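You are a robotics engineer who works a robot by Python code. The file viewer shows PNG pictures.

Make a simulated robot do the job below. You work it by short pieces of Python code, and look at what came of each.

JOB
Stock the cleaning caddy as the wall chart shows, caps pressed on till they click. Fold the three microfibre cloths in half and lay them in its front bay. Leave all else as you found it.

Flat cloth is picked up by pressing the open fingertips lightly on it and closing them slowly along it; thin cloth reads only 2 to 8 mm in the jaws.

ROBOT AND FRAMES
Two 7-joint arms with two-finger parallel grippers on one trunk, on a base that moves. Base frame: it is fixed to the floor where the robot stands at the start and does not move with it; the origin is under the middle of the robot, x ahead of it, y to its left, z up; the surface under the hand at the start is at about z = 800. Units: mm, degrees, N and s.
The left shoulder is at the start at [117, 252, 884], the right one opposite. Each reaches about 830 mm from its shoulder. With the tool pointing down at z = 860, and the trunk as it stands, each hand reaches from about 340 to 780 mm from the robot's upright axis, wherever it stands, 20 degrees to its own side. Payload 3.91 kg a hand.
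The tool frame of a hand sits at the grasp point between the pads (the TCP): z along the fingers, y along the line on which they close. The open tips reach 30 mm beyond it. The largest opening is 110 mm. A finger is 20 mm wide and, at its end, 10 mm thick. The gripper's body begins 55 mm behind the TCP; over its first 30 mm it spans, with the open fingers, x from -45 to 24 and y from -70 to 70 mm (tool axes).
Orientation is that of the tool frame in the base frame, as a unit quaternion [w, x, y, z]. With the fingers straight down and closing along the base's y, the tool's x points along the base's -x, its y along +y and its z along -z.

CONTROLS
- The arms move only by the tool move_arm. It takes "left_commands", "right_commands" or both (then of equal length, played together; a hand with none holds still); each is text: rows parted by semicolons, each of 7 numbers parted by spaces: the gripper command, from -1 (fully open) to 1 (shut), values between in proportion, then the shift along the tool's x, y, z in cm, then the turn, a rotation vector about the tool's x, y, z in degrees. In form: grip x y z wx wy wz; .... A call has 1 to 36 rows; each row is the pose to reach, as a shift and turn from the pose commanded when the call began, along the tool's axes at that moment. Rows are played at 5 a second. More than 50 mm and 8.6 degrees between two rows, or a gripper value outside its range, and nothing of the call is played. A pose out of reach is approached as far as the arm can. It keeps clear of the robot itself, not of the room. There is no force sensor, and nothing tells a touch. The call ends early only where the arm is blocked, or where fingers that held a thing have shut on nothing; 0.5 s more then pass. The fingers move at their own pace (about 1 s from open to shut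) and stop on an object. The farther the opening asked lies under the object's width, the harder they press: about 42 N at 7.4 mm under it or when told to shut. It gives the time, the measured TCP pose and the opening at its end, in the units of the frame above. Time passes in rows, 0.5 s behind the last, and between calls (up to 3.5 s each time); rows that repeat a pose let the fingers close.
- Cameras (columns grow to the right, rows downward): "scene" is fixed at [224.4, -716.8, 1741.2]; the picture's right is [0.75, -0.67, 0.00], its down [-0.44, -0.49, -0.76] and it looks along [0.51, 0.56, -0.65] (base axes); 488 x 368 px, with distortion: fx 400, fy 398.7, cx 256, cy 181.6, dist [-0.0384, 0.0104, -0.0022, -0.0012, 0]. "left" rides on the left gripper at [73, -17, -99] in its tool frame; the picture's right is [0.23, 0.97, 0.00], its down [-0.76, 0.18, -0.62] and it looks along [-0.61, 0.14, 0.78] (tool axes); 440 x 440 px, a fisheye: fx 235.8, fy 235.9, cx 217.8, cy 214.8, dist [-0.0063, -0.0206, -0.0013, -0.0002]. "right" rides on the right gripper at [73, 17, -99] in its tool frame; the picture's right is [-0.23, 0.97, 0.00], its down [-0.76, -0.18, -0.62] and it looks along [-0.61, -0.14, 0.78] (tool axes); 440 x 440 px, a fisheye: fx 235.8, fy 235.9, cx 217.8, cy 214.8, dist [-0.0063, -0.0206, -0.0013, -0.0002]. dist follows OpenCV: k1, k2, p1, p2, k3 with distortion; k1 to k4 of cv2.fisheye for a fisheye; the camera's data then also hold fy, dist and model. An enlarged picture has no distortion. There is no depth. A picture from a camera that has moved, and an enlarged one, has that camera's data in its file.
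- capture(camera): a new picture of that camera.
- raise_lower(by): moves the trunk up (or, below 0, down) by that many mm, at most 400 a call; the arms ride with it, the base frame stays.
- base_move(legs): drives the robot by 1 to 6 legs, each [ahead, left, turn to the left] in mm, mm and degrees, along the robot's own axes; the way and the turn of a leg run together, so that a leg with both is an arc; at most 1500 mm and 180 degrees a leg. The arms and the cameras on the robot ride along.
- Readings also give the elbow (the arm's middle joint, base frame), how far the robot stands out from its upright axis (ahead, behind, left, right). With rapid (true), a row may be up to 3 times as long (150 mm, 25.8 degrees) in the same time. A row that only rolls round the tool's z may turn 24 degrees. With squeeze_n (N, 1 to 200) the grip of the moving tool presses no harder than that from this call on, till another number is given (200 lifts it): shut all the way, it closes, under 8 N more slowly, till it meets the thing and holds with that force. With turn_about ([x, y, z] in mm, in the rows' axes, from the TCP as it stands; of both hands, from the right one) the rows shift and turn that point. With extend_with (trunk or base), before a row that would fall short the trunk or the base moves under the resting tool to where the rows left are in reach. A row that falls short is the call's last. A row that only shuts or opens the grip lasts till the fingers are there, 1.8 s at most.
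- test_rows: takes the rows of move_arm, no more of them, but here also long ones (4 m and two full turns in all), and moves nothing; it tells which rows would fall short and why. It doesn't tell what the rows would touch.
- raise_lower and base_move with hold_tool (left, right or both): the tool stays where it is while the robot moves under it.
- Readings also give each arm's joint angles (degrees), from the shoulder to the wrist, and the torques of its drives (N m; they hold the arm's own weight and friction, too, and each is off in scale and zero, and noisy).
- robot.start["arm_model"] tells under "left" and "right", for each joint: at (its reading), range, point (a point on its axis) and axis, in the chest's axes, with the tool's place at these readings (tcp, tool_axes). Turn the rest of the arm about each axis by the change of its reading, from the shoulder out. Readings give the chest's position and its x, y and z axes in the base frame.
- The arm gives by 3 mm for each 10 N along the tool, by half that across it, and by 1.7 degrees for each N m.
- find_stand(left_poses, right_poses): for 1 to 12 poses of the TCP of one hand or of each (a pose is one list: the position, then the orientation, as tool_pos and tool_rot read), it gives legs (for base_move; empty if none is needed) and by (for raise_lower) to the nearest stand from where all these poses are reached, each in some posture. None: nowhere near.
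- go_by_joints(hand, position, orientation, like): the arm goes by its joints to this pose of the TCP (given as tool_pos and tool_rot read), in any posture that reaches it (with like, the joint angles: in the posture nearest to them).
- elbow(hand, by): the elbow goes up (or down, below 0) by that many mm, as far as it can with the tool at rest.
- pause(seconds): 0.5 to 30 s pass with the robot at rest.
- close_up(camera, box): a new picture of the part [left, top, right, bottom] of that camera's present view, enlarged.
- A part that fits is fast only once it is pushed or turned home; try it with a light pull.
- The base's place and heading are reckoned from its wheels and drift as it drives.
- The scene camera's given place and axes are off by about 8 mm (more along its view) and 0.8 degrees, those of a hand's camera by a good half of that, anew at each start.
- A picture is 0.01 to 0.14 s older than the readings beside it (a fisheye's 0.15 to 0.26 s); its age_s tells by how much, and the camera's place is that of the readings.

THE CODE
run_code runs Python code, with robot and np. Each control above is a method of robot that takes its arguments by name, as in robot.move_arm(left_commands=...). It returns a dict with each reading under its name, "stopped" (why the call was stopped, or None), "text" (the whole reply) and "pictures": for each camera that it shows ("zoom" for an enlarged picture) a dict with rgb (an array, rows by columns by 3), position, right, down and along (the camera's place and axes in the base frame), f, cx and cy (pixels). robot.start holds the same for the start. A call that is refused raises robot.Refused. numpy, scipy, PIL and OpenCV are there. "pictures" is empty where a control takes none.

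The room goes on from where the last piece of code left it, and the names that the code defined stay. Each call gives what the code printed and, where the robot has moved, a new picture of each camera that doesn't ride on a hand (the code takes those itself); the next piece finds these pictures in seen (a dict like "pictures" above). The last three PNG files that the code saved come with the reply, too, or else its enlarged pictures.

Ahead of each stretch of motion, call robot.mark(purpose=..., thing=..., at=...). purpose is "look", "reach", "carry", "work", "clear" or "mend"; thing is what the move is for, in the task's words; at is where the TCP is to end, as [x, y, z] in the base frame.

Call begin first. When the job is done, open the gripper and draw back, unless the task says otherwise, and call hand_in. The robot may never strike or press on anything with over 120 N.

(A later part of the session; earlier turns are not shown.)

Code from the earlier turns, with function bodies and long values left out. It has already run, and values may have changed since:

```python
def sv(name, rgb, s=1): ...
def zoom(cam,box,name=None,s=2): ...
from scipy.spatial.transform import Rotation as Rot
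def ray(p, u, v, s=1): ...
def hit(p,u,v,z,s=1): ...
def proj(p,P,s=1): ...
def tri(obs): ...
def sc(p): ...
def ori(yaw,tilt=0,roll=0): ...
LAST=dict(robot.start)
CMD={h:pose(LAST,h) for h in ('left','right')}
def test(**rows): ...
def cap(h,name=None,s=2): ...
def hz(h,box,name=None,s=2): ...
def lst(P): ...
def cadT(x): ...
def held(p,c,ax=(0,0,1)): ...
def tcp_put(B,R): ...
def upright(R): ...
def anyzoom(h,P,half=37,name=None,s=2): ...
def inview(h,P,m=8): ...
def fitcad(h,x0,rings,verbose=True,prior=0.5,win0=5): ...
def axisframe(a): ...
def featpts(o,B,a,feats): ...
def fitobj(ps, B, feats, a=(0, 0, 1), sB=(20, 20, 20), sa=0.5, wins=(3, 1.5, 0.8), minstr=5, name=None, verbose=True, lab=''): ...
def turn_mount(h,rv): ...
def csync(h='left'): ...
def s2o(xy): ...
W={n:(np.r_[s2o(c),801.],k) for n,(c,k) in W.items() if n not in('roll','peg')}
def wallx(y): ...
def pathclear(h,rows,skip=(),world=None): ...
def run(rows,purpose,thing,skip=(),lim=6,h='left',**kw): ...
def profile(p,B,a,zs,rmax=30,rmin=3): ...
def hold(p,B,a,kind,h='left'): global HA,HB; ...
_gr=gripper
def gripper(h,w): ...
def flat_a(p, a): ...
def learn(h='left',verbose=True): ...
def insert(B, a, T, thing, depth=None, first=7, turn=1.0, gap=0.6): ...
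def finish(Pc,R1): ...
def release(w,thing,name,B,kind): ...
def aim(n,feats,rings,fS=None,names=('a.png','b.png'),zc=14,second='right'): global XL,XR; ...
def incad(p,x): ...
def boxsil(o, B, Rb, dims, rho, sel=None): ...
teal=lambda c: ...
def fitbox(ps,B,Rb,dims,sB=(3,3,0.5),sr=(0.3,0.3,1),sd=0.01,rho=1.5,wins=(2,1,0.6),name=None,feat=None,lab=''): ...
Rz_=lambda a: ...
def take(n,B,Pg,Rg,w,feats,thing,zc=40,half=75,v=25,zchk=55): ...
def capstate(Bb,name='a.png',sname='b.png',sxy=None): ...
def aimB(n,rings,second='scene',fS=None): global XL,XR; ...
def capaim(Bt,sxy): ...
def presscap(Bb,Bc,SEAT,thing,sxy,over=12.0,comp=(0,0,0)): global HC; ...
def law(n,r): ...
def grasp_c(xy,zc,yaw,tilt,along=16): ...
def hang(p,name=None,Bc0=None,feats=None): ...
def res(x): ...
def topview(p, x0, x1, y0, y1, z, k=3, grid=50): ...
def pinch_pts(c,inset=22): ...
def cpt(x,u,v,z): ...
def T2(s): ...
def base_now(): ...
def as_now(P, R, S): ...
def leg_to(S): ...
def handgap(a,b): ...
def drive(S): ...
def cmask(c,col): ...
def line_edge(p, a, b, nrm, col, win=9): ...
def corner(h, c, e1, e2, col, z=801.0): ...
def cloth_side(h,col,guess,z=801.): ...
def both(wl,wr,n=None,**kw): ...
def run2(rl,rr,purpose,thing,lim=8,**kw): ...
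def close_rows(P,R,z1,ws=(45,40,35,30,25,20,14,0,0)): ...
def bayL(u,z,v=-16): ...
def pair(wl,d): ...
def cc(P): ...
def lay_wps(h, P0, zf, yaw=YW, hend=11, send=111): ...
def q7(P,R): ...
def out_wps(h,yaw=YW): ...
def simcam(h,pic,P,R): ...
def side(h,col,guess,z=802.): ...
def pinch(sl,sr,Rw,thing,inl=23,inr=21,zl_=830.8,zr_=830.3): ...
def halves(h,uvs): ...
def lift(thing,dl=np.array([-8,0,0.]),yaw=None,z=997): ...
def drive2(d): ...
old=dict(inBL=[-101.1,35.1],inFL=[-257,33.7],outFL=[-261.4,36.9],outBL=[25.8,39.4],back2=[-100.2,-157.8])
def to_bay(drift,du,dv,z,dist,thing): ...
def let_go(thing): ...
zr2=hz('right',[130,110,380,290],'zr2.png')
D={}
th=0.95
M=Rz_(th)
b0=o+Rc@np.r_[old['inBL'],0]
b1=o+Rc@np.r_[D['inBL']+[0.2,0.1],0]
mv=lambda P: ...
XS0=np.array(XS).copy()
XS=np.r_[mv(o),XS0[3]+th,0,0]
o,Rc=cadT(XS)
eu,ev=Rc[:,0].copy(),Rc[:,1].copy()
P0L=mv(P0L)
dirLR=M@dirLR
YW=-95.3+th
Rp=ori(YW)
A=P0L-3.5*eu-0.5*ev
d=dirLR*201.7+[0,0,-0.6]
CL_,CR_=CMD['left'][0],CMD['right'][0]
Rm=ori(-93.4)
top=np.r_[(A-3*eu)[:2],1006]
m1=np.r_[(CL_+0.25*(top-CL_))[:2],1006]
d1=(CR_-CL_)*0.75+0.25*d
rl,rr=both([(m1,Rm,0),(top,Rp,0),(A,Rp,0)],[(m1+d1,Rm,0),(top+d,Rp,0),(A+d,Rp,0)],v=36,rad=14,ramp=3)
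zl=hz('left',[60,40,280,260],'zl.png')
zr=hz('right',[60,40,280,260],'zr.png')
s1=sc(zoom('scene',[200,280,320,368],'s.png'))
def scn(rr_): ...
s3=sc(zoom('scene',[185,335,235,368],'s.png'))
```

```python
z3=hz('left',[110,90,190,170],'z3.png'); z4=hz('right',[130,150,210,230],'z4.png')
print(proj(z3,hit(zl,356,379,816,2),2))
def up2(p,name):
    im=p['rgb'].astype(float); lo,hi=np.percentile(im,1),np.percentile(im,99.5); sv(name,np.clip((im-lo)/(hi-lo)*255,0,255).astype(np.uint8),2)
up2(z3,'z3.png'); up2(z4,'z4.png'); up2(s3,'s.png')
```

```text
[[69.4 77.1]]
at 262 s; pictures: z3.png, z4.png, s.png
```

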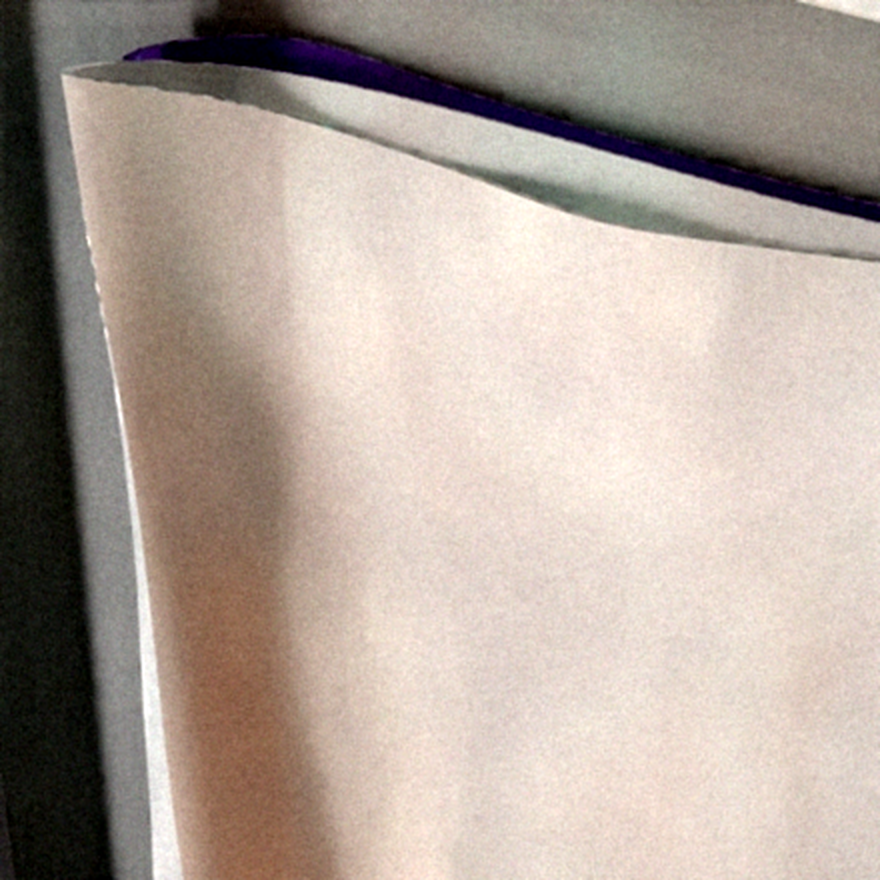

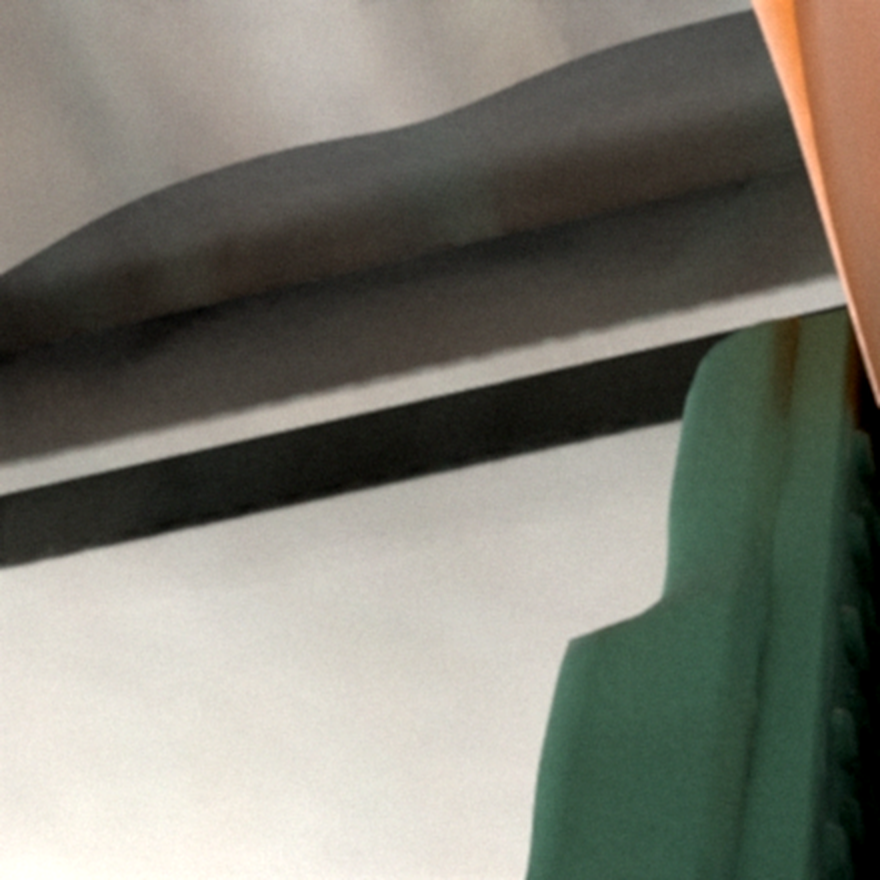

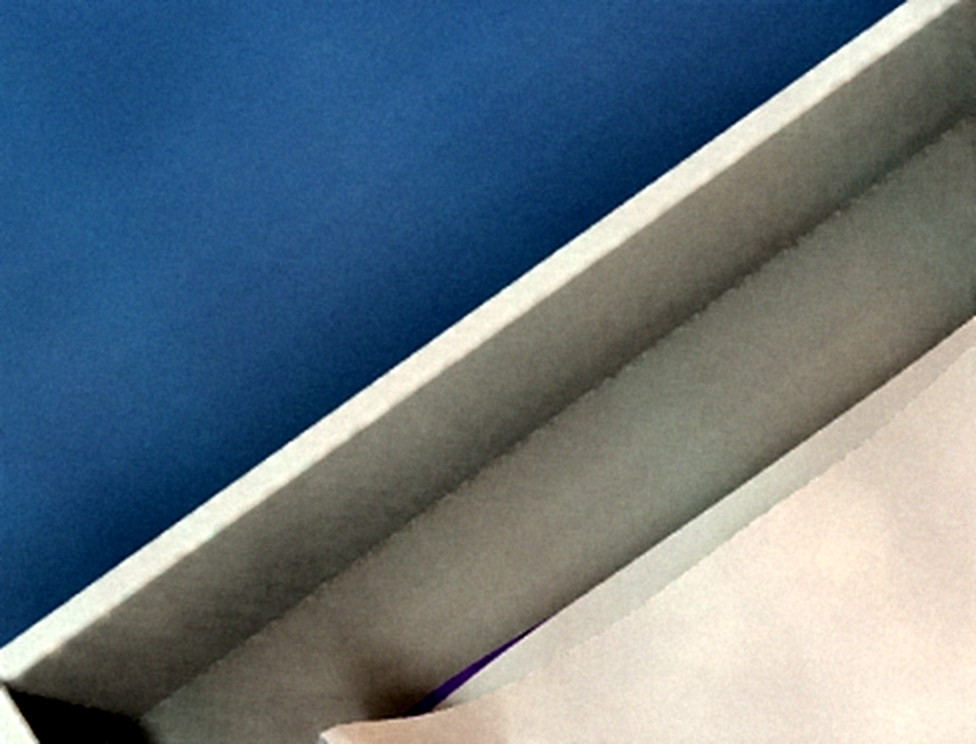

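```python
def lay2(P0,zf):
    out=[]
    for s,hh,ro in [(0,117,0),(10,110,0),(30,102,2),(55,82,6),(79,57,11),(98,33,17),(106.5,16,22)]:
        R=ori(YW,0,ro); tip=np.r_[P0[:2]-s*eu[:2],zf+hh]; out.append((tip-30*R[:,2],R,0))
    return out
wl=lay2(CMD['left'][0]-4*eu,812.5); wr=lay2(CMD['right'][0]-2.5*eu,812.0)
rl,rr=both(wl,wr,v=15,rad=10,ramp=1.5)
for h,rows,z in (('left',rl,zl),('right',rr,zr)):
    P,R,w=rows[-1]; P=P+(z['P']-CMD[h][0])
    G=np.vstack(list(_gr(h,15).values()))@R.T+P; Q=(G-o)@Rc; m=Q[:,2]<2
    print(h,'lowest %.1f'%(Q[:,2].min()+835),'front-most under the rim %.1f'%Q[m,0].min())
r=run2(rl,rr,'carry','orange microfibre cloth')
cap('left','l.png'); cap('right','r.png'); zl=hz('left',[150,90,350,290],'zl.png')
```

```text
left lowest 822.4 front-most under the rim -249.4
right lowest 822.6 front-most under the rim -241.5
16 rows; every row is in reach | clear ([(37, 'blower', 'fing', 0), (67, 'roller', 'fing', 1)], [(65, 'peg', 'fing', 1), (65, 'sq4', 'fing', 1)])
left P [ 405.5 -349.3  856.4] err [ 0.  -0.9  0.1] angerr 0.13 w 2.2 elbow [385.9, -45.0, 1089.0] q [119.4, 13.1, -101.0, 112.1, 63.5, -84.8, 14.1]
right P [ 392.1 -548.9  855.9] err [-2.   0.9  0.1] angerr 0.15 w 2.2 elbow [198.0, -824.9, 1057.9] q [110.1, 52.2, -92.2, 129.5, -122.6, 81.3, -11.3]
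at 265 s; pictures: scene, l.png, r.png, zl.png
```

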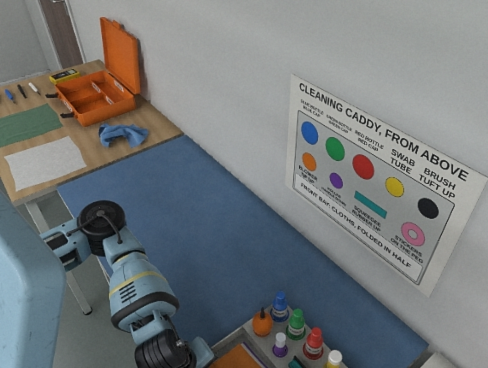

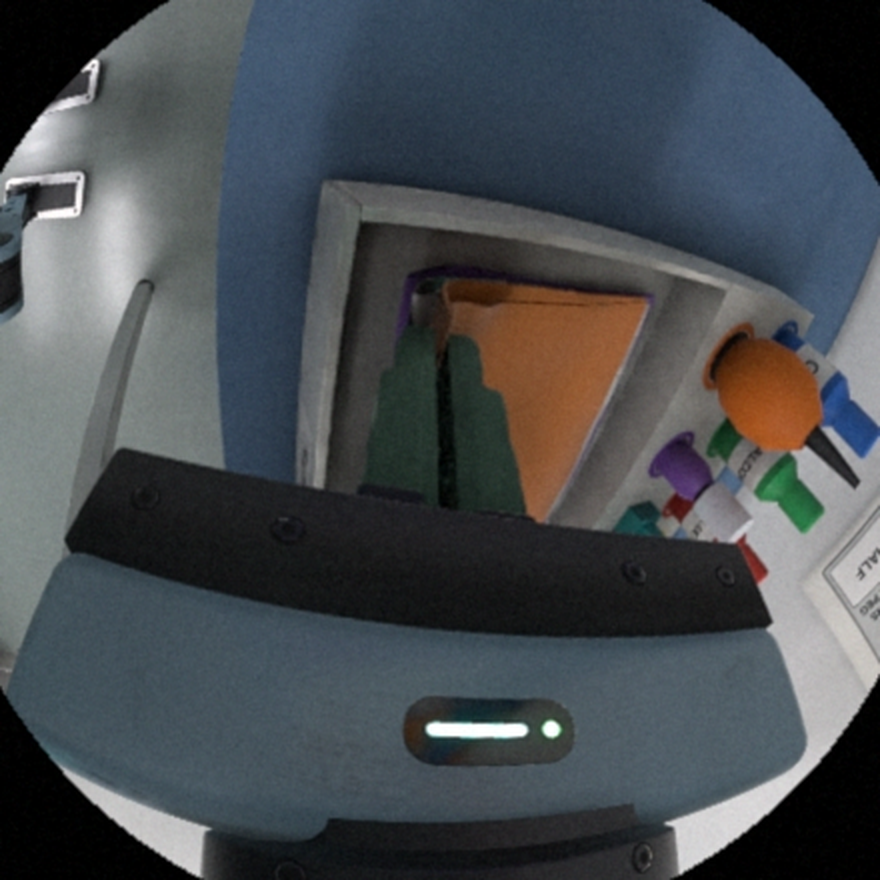

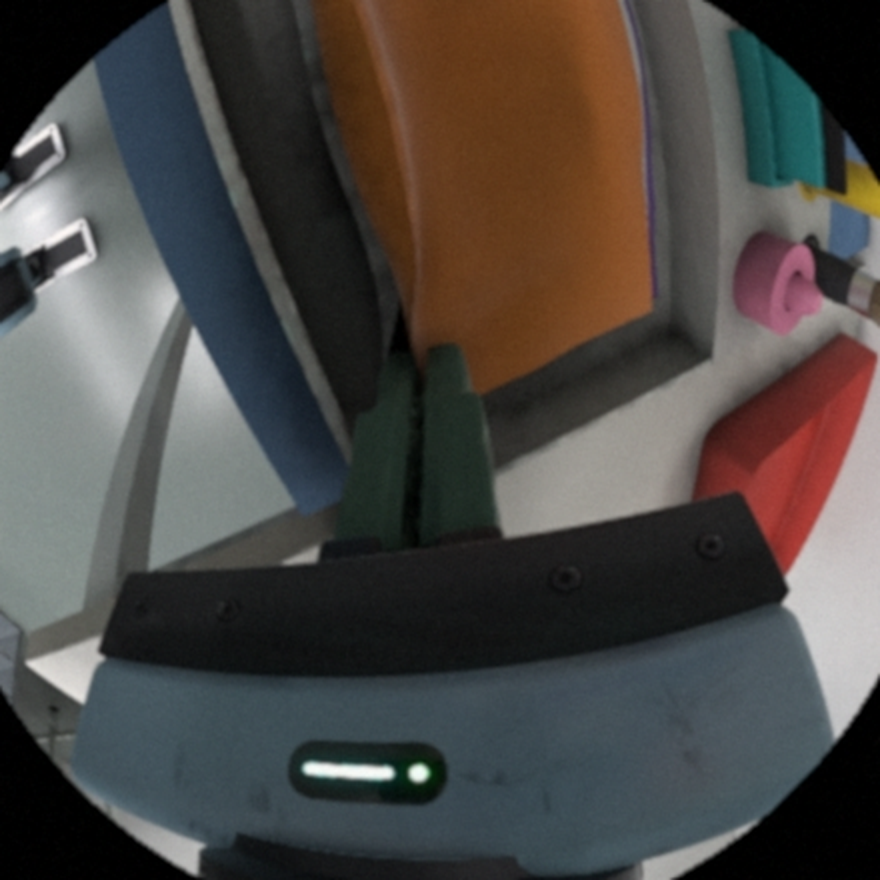

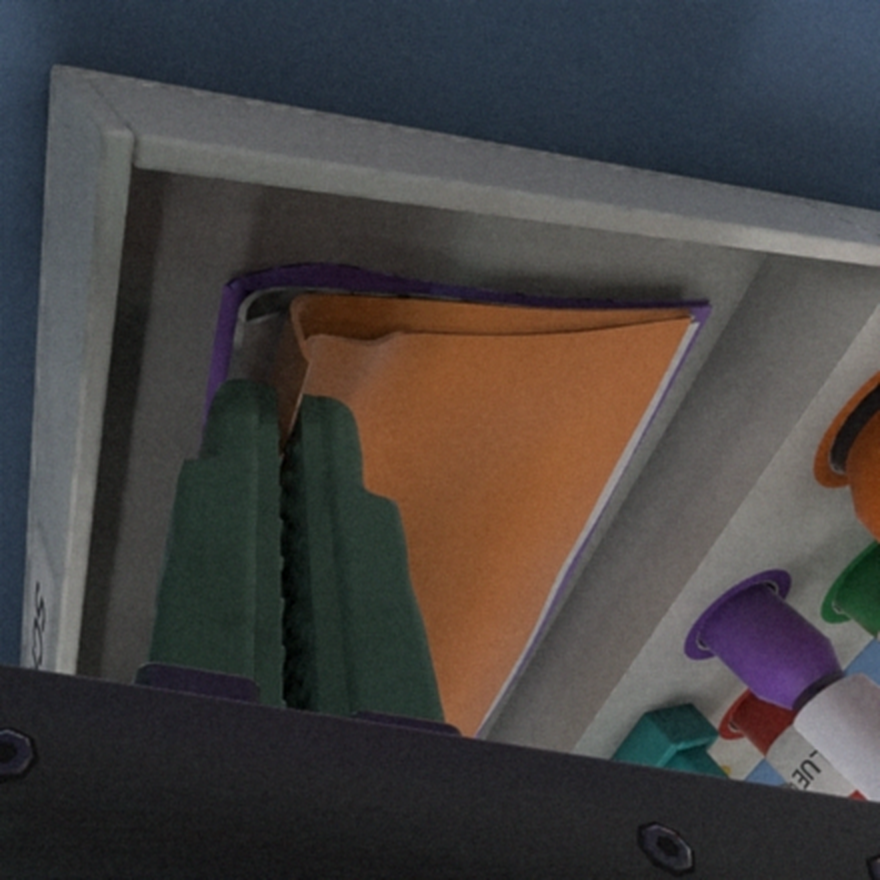

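```python
def out_wps(h,yaw=None):
    P,R=CMD[h]; tip=P+30*R[:,2]; R2=ori(YW,0,10)
    return [(P+np.array([0,0,20.]),R,15),(tip+np.array([0,0,50.])-30*R2[:,2],R2,15)]
r=let_go('orange microfibre cloth')
zl=hz('left',[170,85,310,225],'zl.png'); zr=hz('right',[110,10,330,230],'zr.png'); s1=sc(zoom('scene',[180,300,280,368],'s.png'))
```

```text
7 rows; every row is in reach | clear ([(118, 'blower', 'fing', 4), (133, 'roller', 'body', 5)], [(119, 'roll', 'fing', 0), (131, 'peg', 'fing', 4)])
left P [ 411.5 -350.1  908.2] err [ 0.  -1.3  0.2] angerr 0.23 w 15.2 elbow [385.0, -40.0, 1107.9] q [121.9, 14.1, -92.6, 105.1, 81.4, -88.1, 2.9]
right P [ 398.1 -549.   908.4] err [-2.   1.2  0.9] angerr 0.22 w 15.2 elbow [214.0, -815.0, 1084.9] q [116.4, 49.3, -86.3, 121.6, -100.9, 88.9, -19.5]
at 267 s; pictures: scene, zl.png, zr.png, s.png
```

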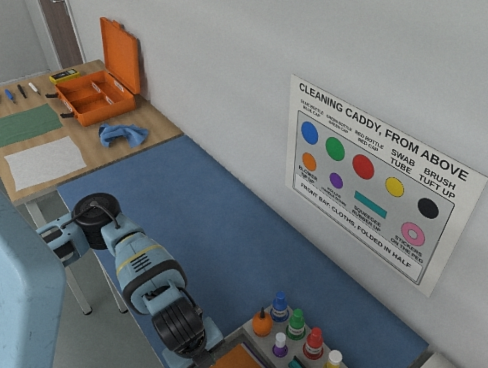

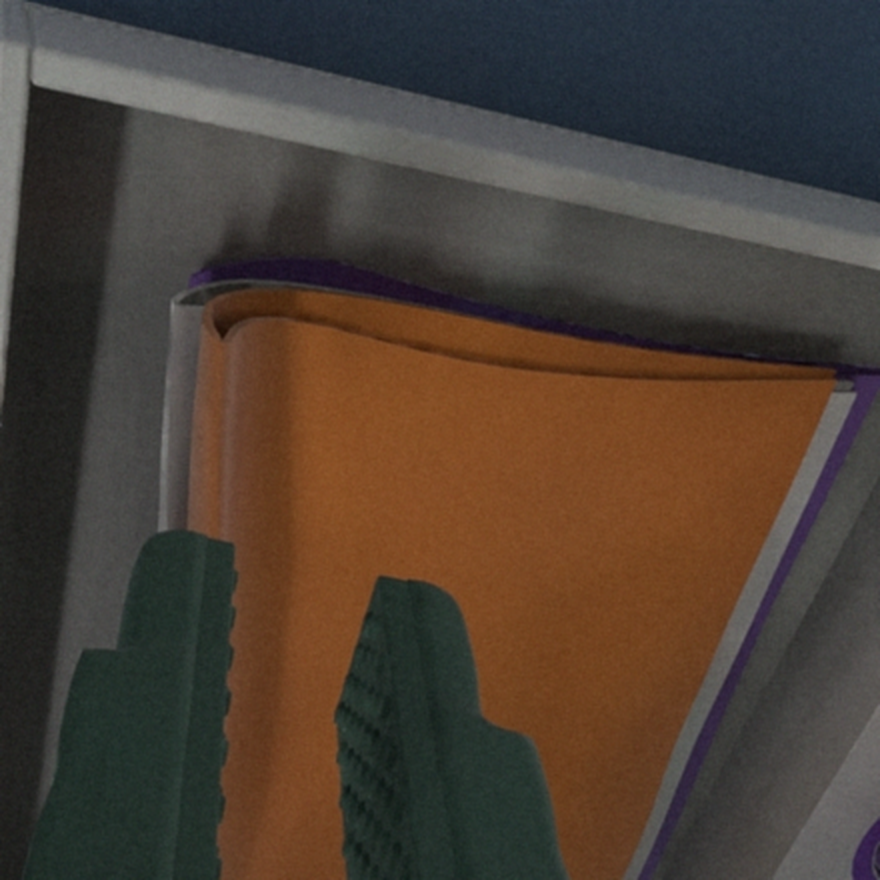

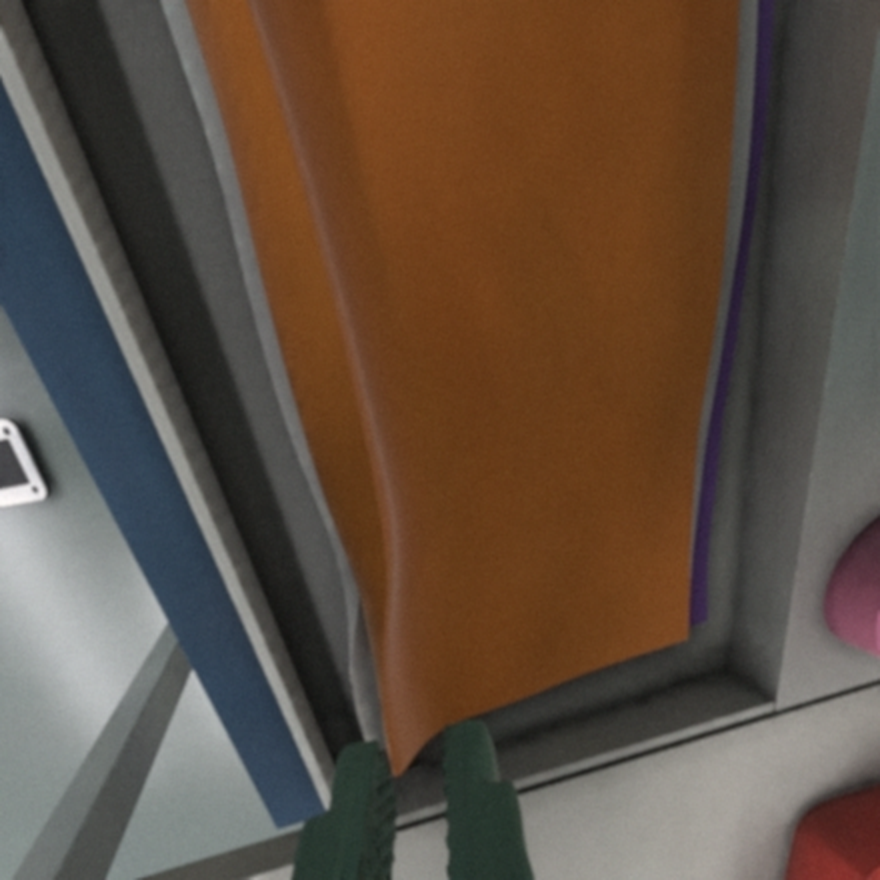

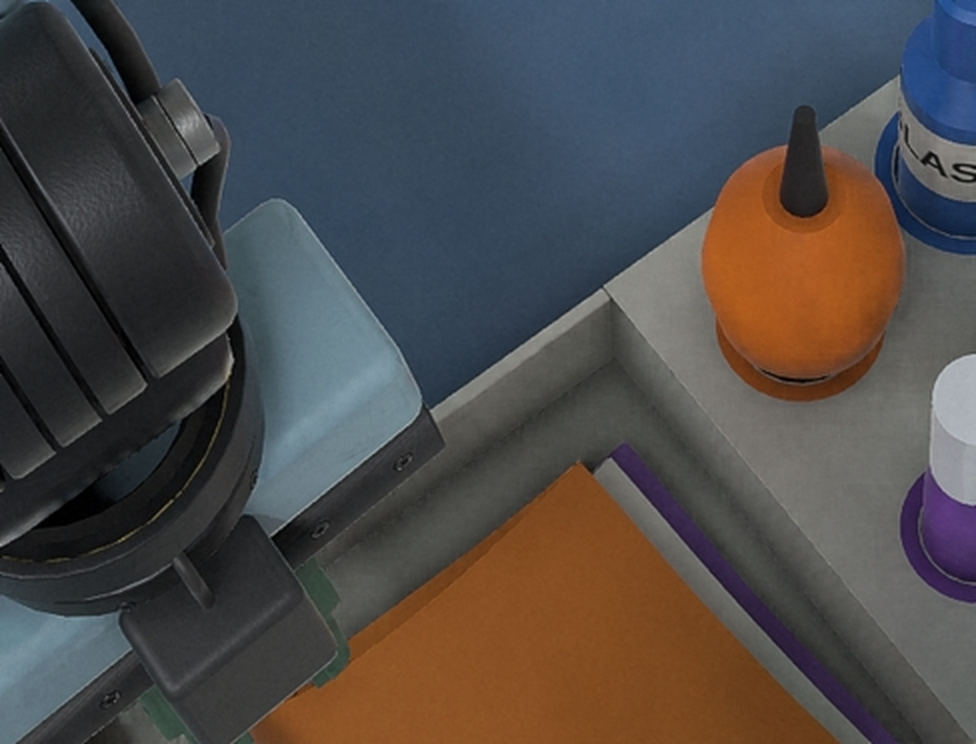

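```python
def atv(p,u,v,vv):
    oo,d=ray(p,u,v,2); a=cc(oo); dd=Rc.T@d; return a+dd*(vv-a[1])/dd[1]
print('left TCP',cc(zl['P']),'right TCP',cc(zr['P']))
C,e=tri([scn(ray(s1,579,462,2)),ray(zl,836,375,2)])[:2]; print('orange edge',cc(C),e)
for nm,uv in dict(apex=(225,338),base=(275,317),wapex=(172,301),papex=(191,275)).items(): print(nm,[np.round(atv(zl,*uv,vv),1).tolist() for vv in (7,4,1,-2)])
print('inFL',cc(hit(zl,32,84,835.5,2)))
for nm,uv in dict(apex=(396,776),base=(445,728),edge=(689,640),wapex=(365,735)).items(): print(nm,[np.round(cc(hit(zr,*uv,z,2)),1).tolist() for z in (817,830,842)])
for nm,uv in dict(r1=(255,0),r2=(345,310),r3=(395,540),f1=(188,0),f2=(280,380),front=(0,65),front2=(333,790)).items(): print(nm,[np.round(cc(hit(zr,*uv,z,2)),1).tolist() for z in (825,835.5,842)])
```

```text
left TCP [-225.1  -16.    72.8] right TCP [-225.  -215.1   73.4]
orange edge [-119.     7.4  -20.2] [0.6, 0.6]
apex [[-227.6, 7.0, 12.9], [-225.7, 4.0, 3.1], [-223.7, 1.0, -6.7], [-221.8, -2.0, -16.5]]
base [[-219.1, 7.0, 0.6], [-216.6, 4.0, -10.0], [-214.1, 1.0, -20.6], [-211.6, -2.0, -31.2]]
wapex [[-233.0, 7.0, 1.5], [-231.4, 4.0, -9.1], [-229.8, 1.0, -19.6], [-228.2, -2.0, -30.2]]
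papex [[-228.9, 7.0, -12.1], [-227.1, 4.0, -23.5], [-225.2, 1.0, -34.9], [-223.4, -2.0, -46.3]]
inFL [-252.7   27.9    0.5]
apex [[-229.4, -254.1, -18.0], [-228.8, -246.1, -5.0], [-228.2, -238.7, 7.0]]
base [[-206.8, -240.6, -18.0], [-207.8, -233.5, -5.0], [-208.7, -227.0, 7.0]]
edge [[-114.6, -235.2, -18.0], [-121.9, -228.5, -5.0], [-128.7, -222.4, 7.0]]
wapex [[-235.3, -233.9, -18.0], [-234.3, -227.3, -5.0], [-233.3, -221.2, 7.0]]
r1 [[-208.5, -80.7, -10.0], [-209.2, -84.1, 0.5], [-209.7, -86.2, 7.0]]
r2 [[-206.2, -124.9, -10.0], [-207.0, -125.7, 0.5], [-207.5, -126.2, 7.0]]
r3 [[-208.1, -174.3, -10.0], [-208.8, -172.2, 0.5], [-209.3, -170.9, 7.0]]
f1 [[-220.4, -78.5, -10.0], [-220.4, -82.0, 0.5], [-220.4, -84.2, 7.0]]
f2 [[-225.4, -133.3, -10.0], [-225.1, -133.6, 0.5], [-225.0, -133.8, 7.0]]
front [[-256.9, -78.9, -10.0], [-254.7, -82.4, 0.5], [-253.4, -84.6, 7.0]]
front2 [[-252.3, -247.1, -10.0], [-250.4, -240.8, 0.5], [-249.3, -236.9, 7.0]]
at 267 s; pictures: none, as the robot has not moved
```

```python
def tipw(h,z_,u,v,z,ro,w=0):
    R=ori(YW,0,ro); tip=cpt(XS,u,v,0); tip[2]=z; return (tip-30*R[:,2]-(z_['P']-CMD[h][0]),R,w)
def pat(h,z_,v0,v,du):
    return [tipw(h,z_,-192+du,0.3*v0+0.7*v,866,10),tipw(h,z_,-184+du,v,828,10),tipw(h,z_,-210+du,v,826,10),tipw(h,z_,-226+du,v,822,6),tipw(h,z_,-227+du,v,816.5,3)]
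wl=pat('left',zl,-16,-37,0); wr=pat('right',zr,-215,-196,1.5)
rl,rr=both(wl,wr,v=14,rad=12,ramp=2)
print([np.round(cc(a[0]+30*a[1][:,2])).tolist() for a in rl]); print(handgap(rl,rr))
for h,rows,z in (('left',rl,zl),('right',rr,zr)):
    fm=[]
    for P,R,w in rows[-5:]:
        G=np.vstack(list(_gr(h,0).values()))@R.T+P+(z['P']-CMD[h][0]); Q=(G-o)@Rc; m=Q[:,2]<3; fm.append(round(Q[m,0].min(),1))
    print(h,'front-most under the rim',fm)
print(test(left=rl,right=rr))
```

```text
[[-217.0, -17.0, 42.0], [-209.0, -21.0, 39.0], [-199.0, -26.0, 34.0], [-191.0, -31.0, 26.0], [-188.0, -33.0, 14.0], [-186.0, -35.0, 2.0], [-192.0, -36.0, -7.0], [-204.0, -36.0, -8.0], [-216.0, -36.0, -10.0], [-224.0, -36.0, -13.0], [-226.0, -36.0, -17.0], [-227.0, -36.0, -18.0], [-227.0, -36.0, -18.0]]
[56, 48, 38, 30, 25, 21, 19, 18, 18, 18, 18, 18, 18]
left front-most under the rim [np.float64(-228.1), np.float64(-242.5), np.float64(-244.0), np.float64(-244.1), np.float64(-244.1)]
right front-most under the rim [np.float64(-226.5), np.float64(-240.9), np.float64(-242.5), np.float64(-242.6), np.float64(-242.6)]
every row is in reach
at 267 s; pictures: scene
```

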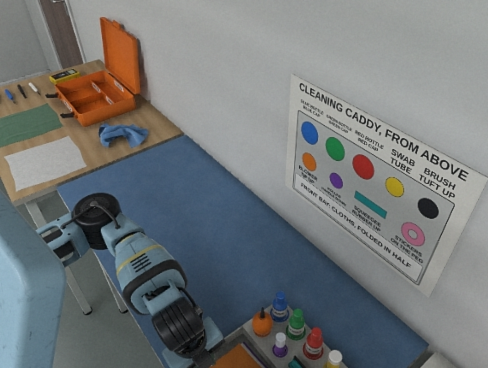

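```python
wl=pat('left',zl,-16,-35,0); wr=pat('right',zr,-215,-199,1.5)
rl,rr=both(wl,wr,v=14,rad=12,ramp=2); print(min(handgap(rl,rr)))
r=run2(rl,rr,'work','orange microfibre cloth')
cap('left','l.png'); cap('right','r.png'); zl2=hz('left',[150,70,350,270],'zl.png')
```

```text
23
12 rows; every row is in reach | clear ([(73, 'blower', 'body', 5), (80, 'roller', 'body', 5)], [(84, 'sq4', 'body', 5), (85, 'sq3', 'body', 5)])
left P [ 406.8 -368.9  847.1] err [ 0.  -1.3  0.4] angerr 0.25 w 0.0 elbow [384.8, -61.1, 1069.9] q [115.4, 10.4, -95.5, 97.5, 81.5, -84.3, -0.4]
right P [ 397.4 -533.2  846. ] err [-1.7  0.8  0.4] angerr 0.26 w 0.0 elbow [230.0, -797.8, 1058.1] q [110.8, 44.9, -90.4, 115.5, -101.5, 85.4, -20.6]
at 270 s; pictures: scene, l.png, r.png, zl.png
```

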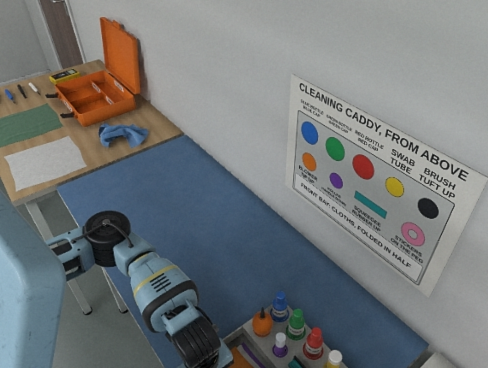

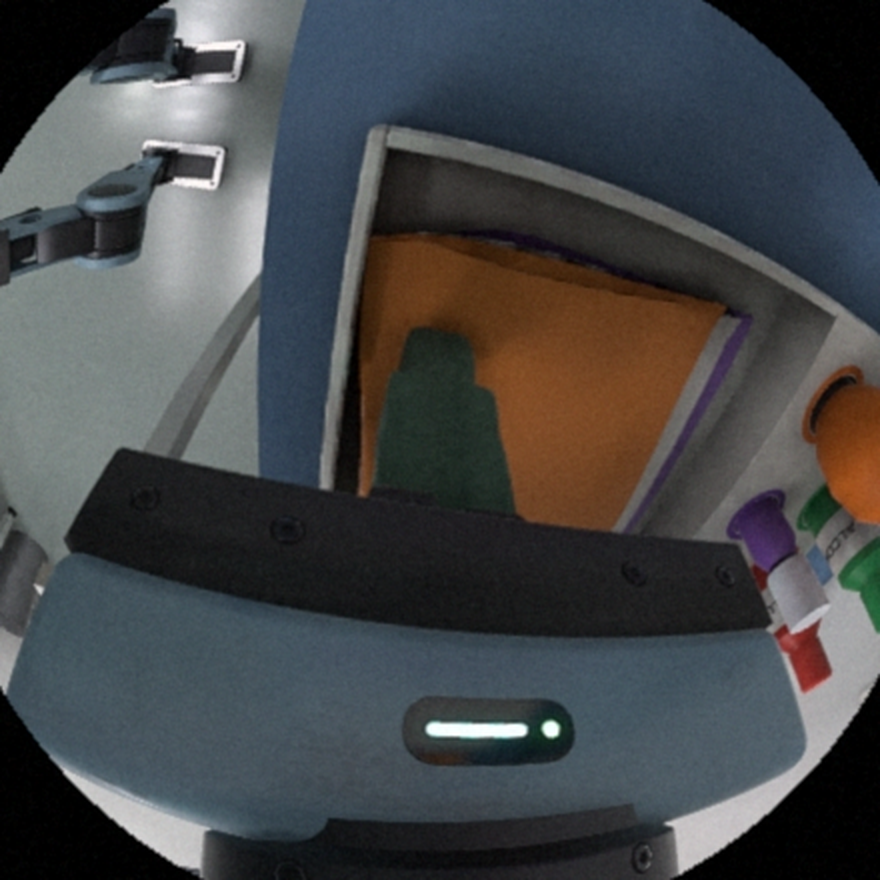

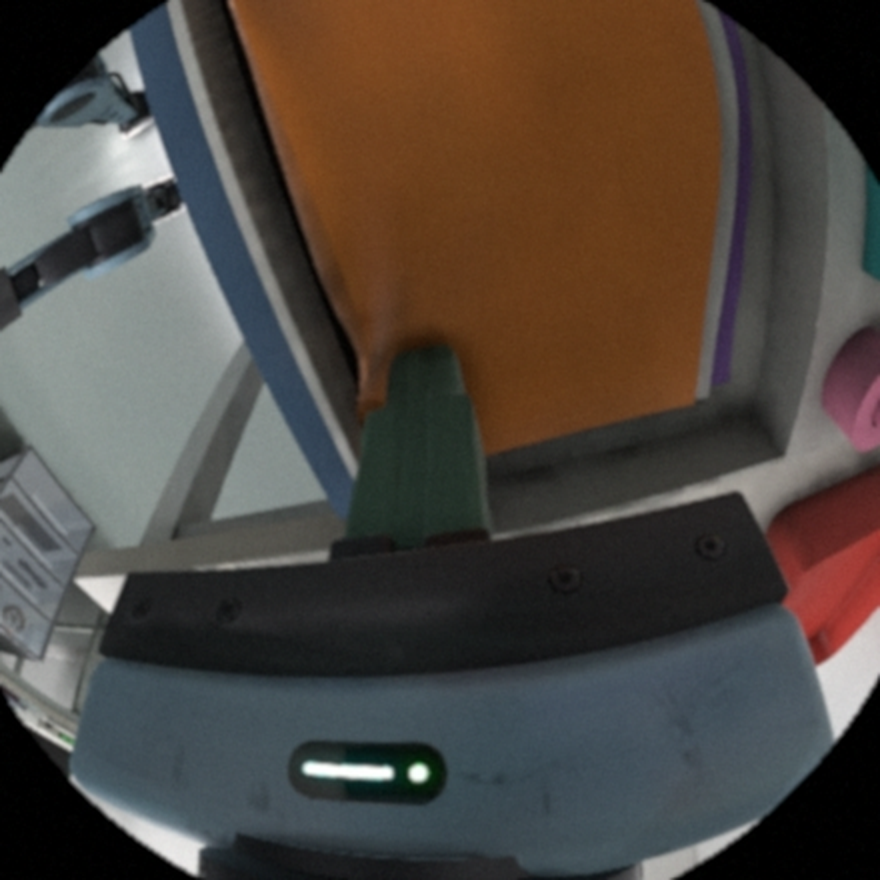

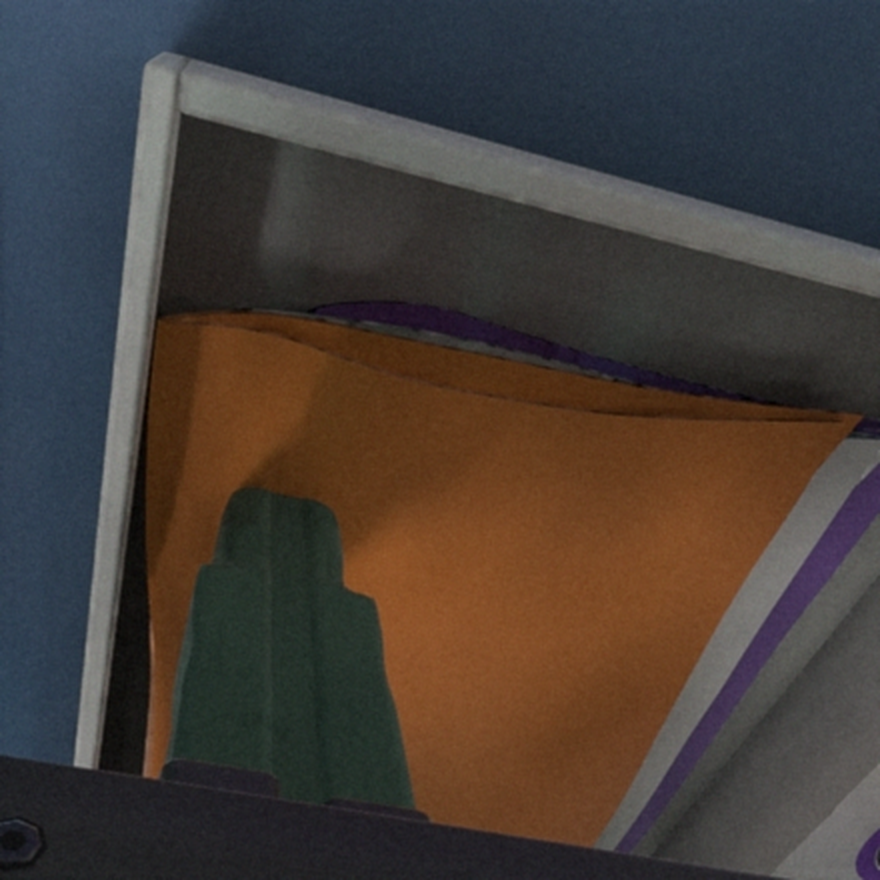

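```python
def away(h,v):
    P,R=CMD[h]; Q=cpt(XS,-255,v,0); Q[2]=1010
    return [(P+[0,0,55],R,0),(Q,ori(YW,0,6),110)]
rl,rr=both(away('left',25),away('right',-215),v=32,rad=25,ramp=2)
print([(np.round(cc(a[0]+30*a[1][:,2])).tolist(),round(float(a[2]))) for a in rl],min(handgap(rl,rr)))
r=run2(rl,rr,'clear','orange microfibre cloth')
zl=hz('left',[130,90,350,310],'zl.png'); zr=hz('right',[130,10,400,280],'zr.png'); s1=sc(zoom('scene',[170,270,370,368],'s.png'))
```

```text
[([-227.0, -34.0, -11.0], 0), ([-227.0, -34.0, 12.0], 0), ([-229.0, -30.0, 42.0], 6), ([-234.0, -17.0, 69.0], 32), ([-240.0, -2.0, 95.0], 59), ([-246.0, 10.0, 118.0], 82), ([-249.0, 19.0, 134.0], 99), ([-251.0, 23.0, 142.0], 107), ([-252.0, 25.0, 145.0], 110), ([-252.0, 25.0, 145.0], 110)] 23
10 rows; every row is in reach | clear ([(94, 'blower', 'body', 0), (103, 'roller', 'body', 0)], [(101, 'roll', 'body', 0), (105, 'sq4', 'body', 0)])
left P [ 383.3 -307.6 1010.1] err [-0.6 -1.1  0.1] angerr 0.22 w 109.8 elbow [376.0, -1.0, 1157.1] q [129.5, 20.7, -82.7, 111.4, 96.2, -97.0, 2.9]
right P [ 366.9 -544.8 1010.7] err [-1.7  1.3  0.7] angerr 0.09 w 109.8 elbow [213.1, -814.0, 1135.1] q [126.9, 48.9, -79.2, 122.3, -83.0, 99.3, -17.4]
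at 272 s; pictures: scene, zl.png, zr.png, s.png
```

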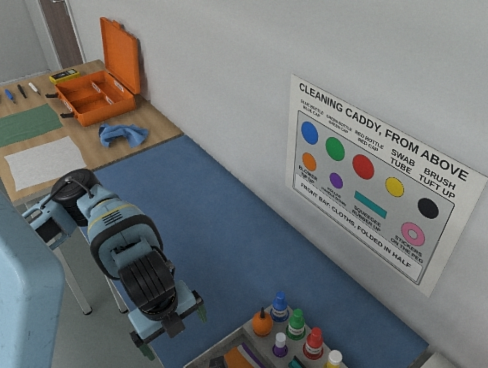

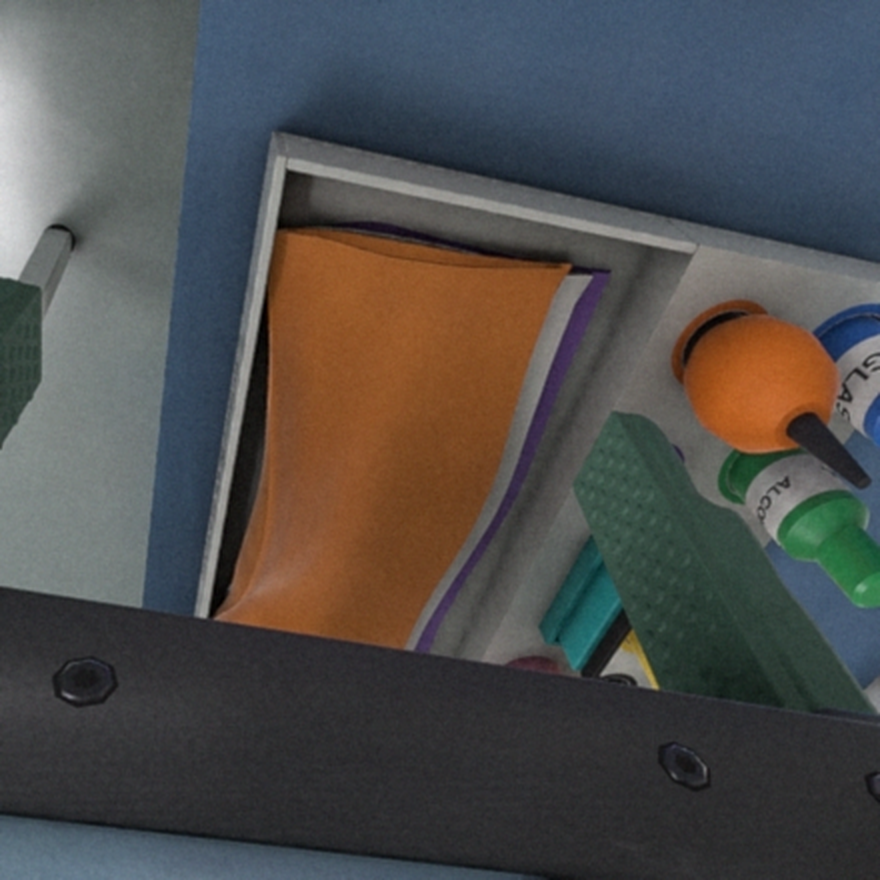

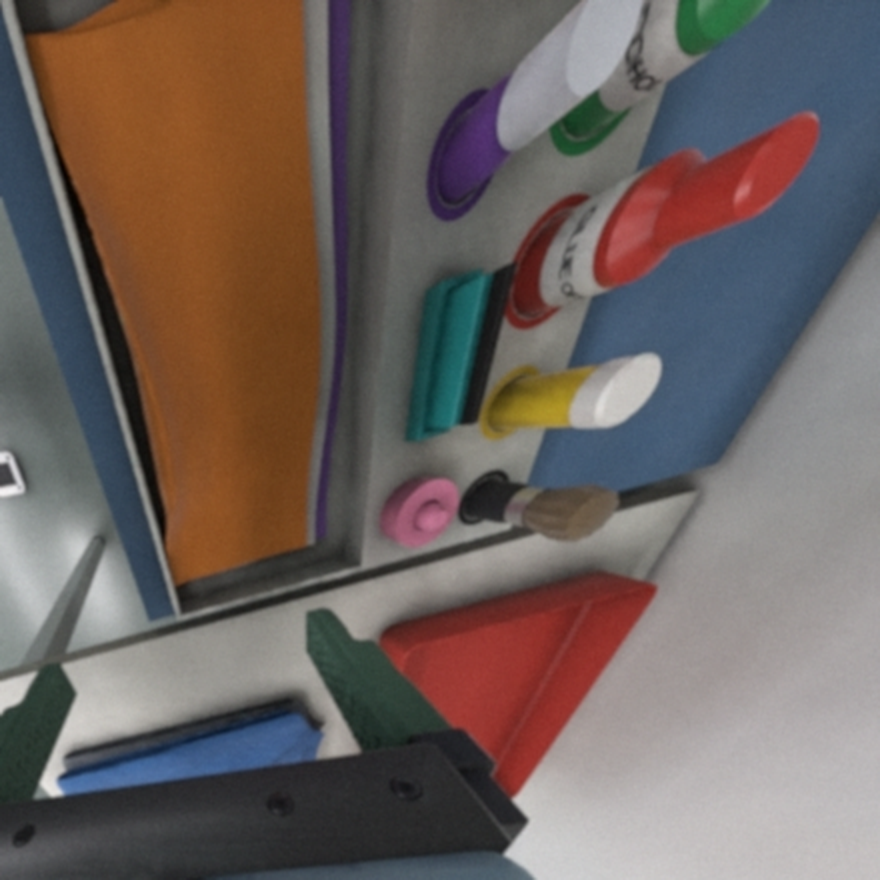

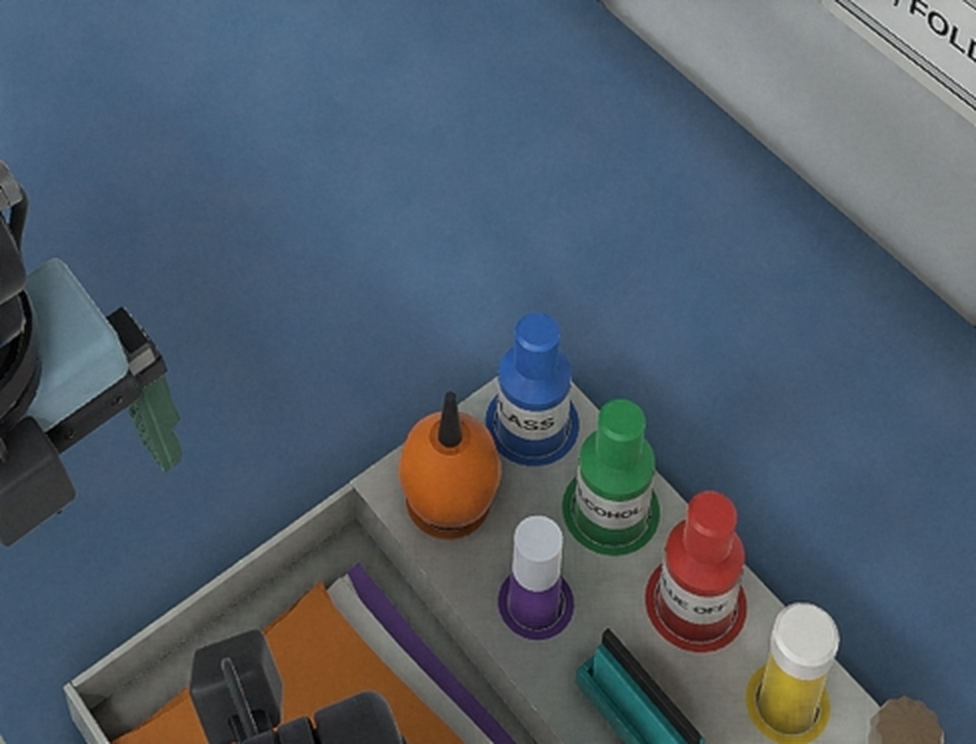

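```python
C,e=tri([ray(zr,27,36,2),ray(zl,276,230,2)])[:2]; print('orange fold, left end',cc(C),e)
C,e=tri([scn(ray(s1,320,583,2)),ray(zl,571,264,2)])[:2]; print('orange corner',cc(C),e)
print('right end',cc(hit(zr,176,586,826,2)),cc(hit(zr,307,545,817,2)))
zc=hz('left',[295,160,385,250],'zc.png'); sc1=sc(zoom('scene',[262,286,342,366],'s.png')); zf_=hz('right',[110,60,230,200],'zf.png')
```

```text
orange fold, left end [-251.5    4.5   -9.3] [0.4, 0.4]
orange corner [-128.8    8.5  -22.5] [1.1, 1.1]
right end [-250.5 -235.9   -9. ] [-132.  -235.5  -18. ]
at 272 s; pictures: zc.png, s.png, zf.png
```

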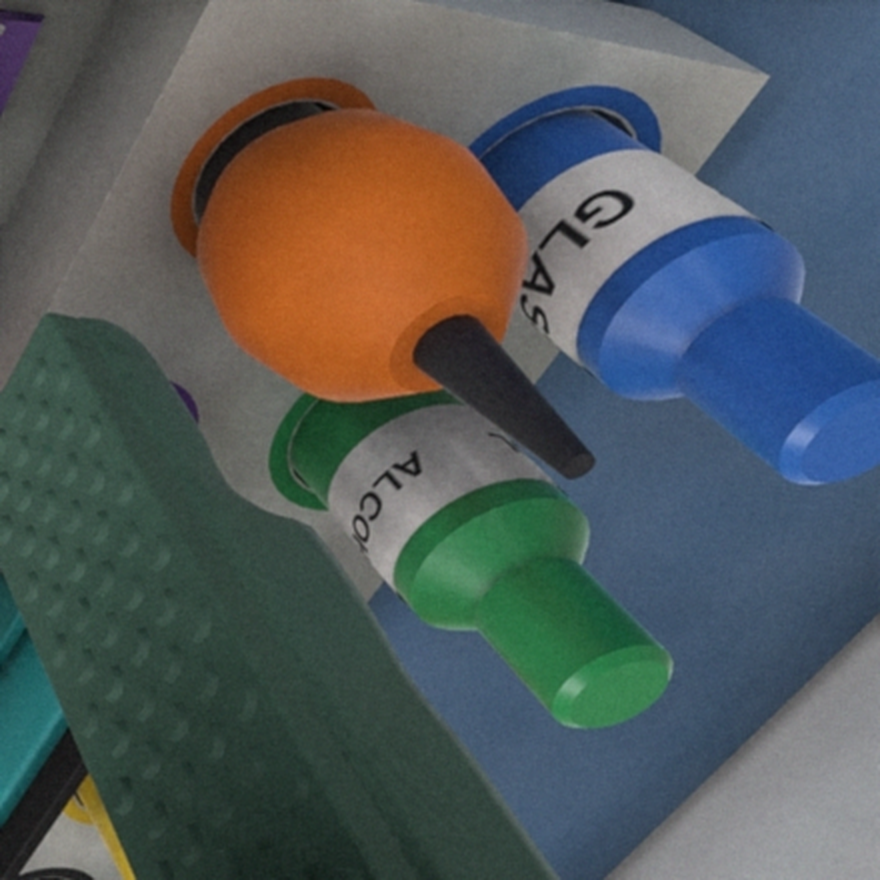

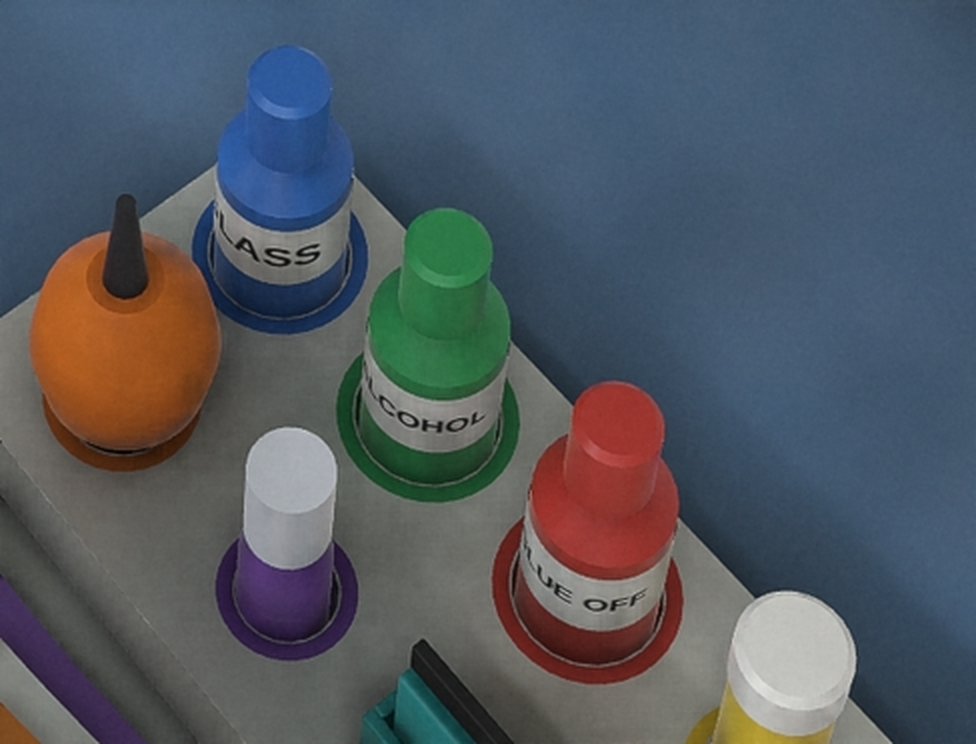

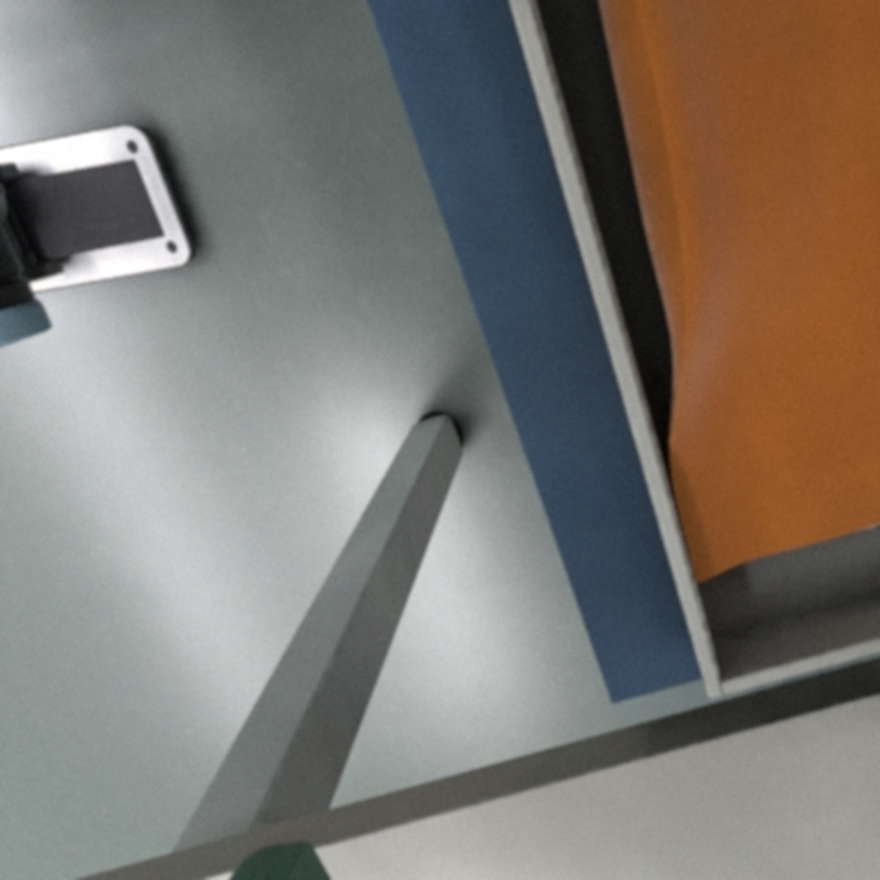

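```python
a=robot.start['pictures']['scene']['rgb']; b=cap('scene')['rgb']
sv('cmp.png',np.vstack([np.hstack([a[:200,:244],b[:200,:244]])]),3)
sv('cmp2.png',np.hstack([a,b]),1.5 if False else 2)
print(LAST['left_grip_width'],LAST['right_grip_width'])
```

```text
109.8 109.8
at 272 s; pictures: cmp.png, cmp2.png
```

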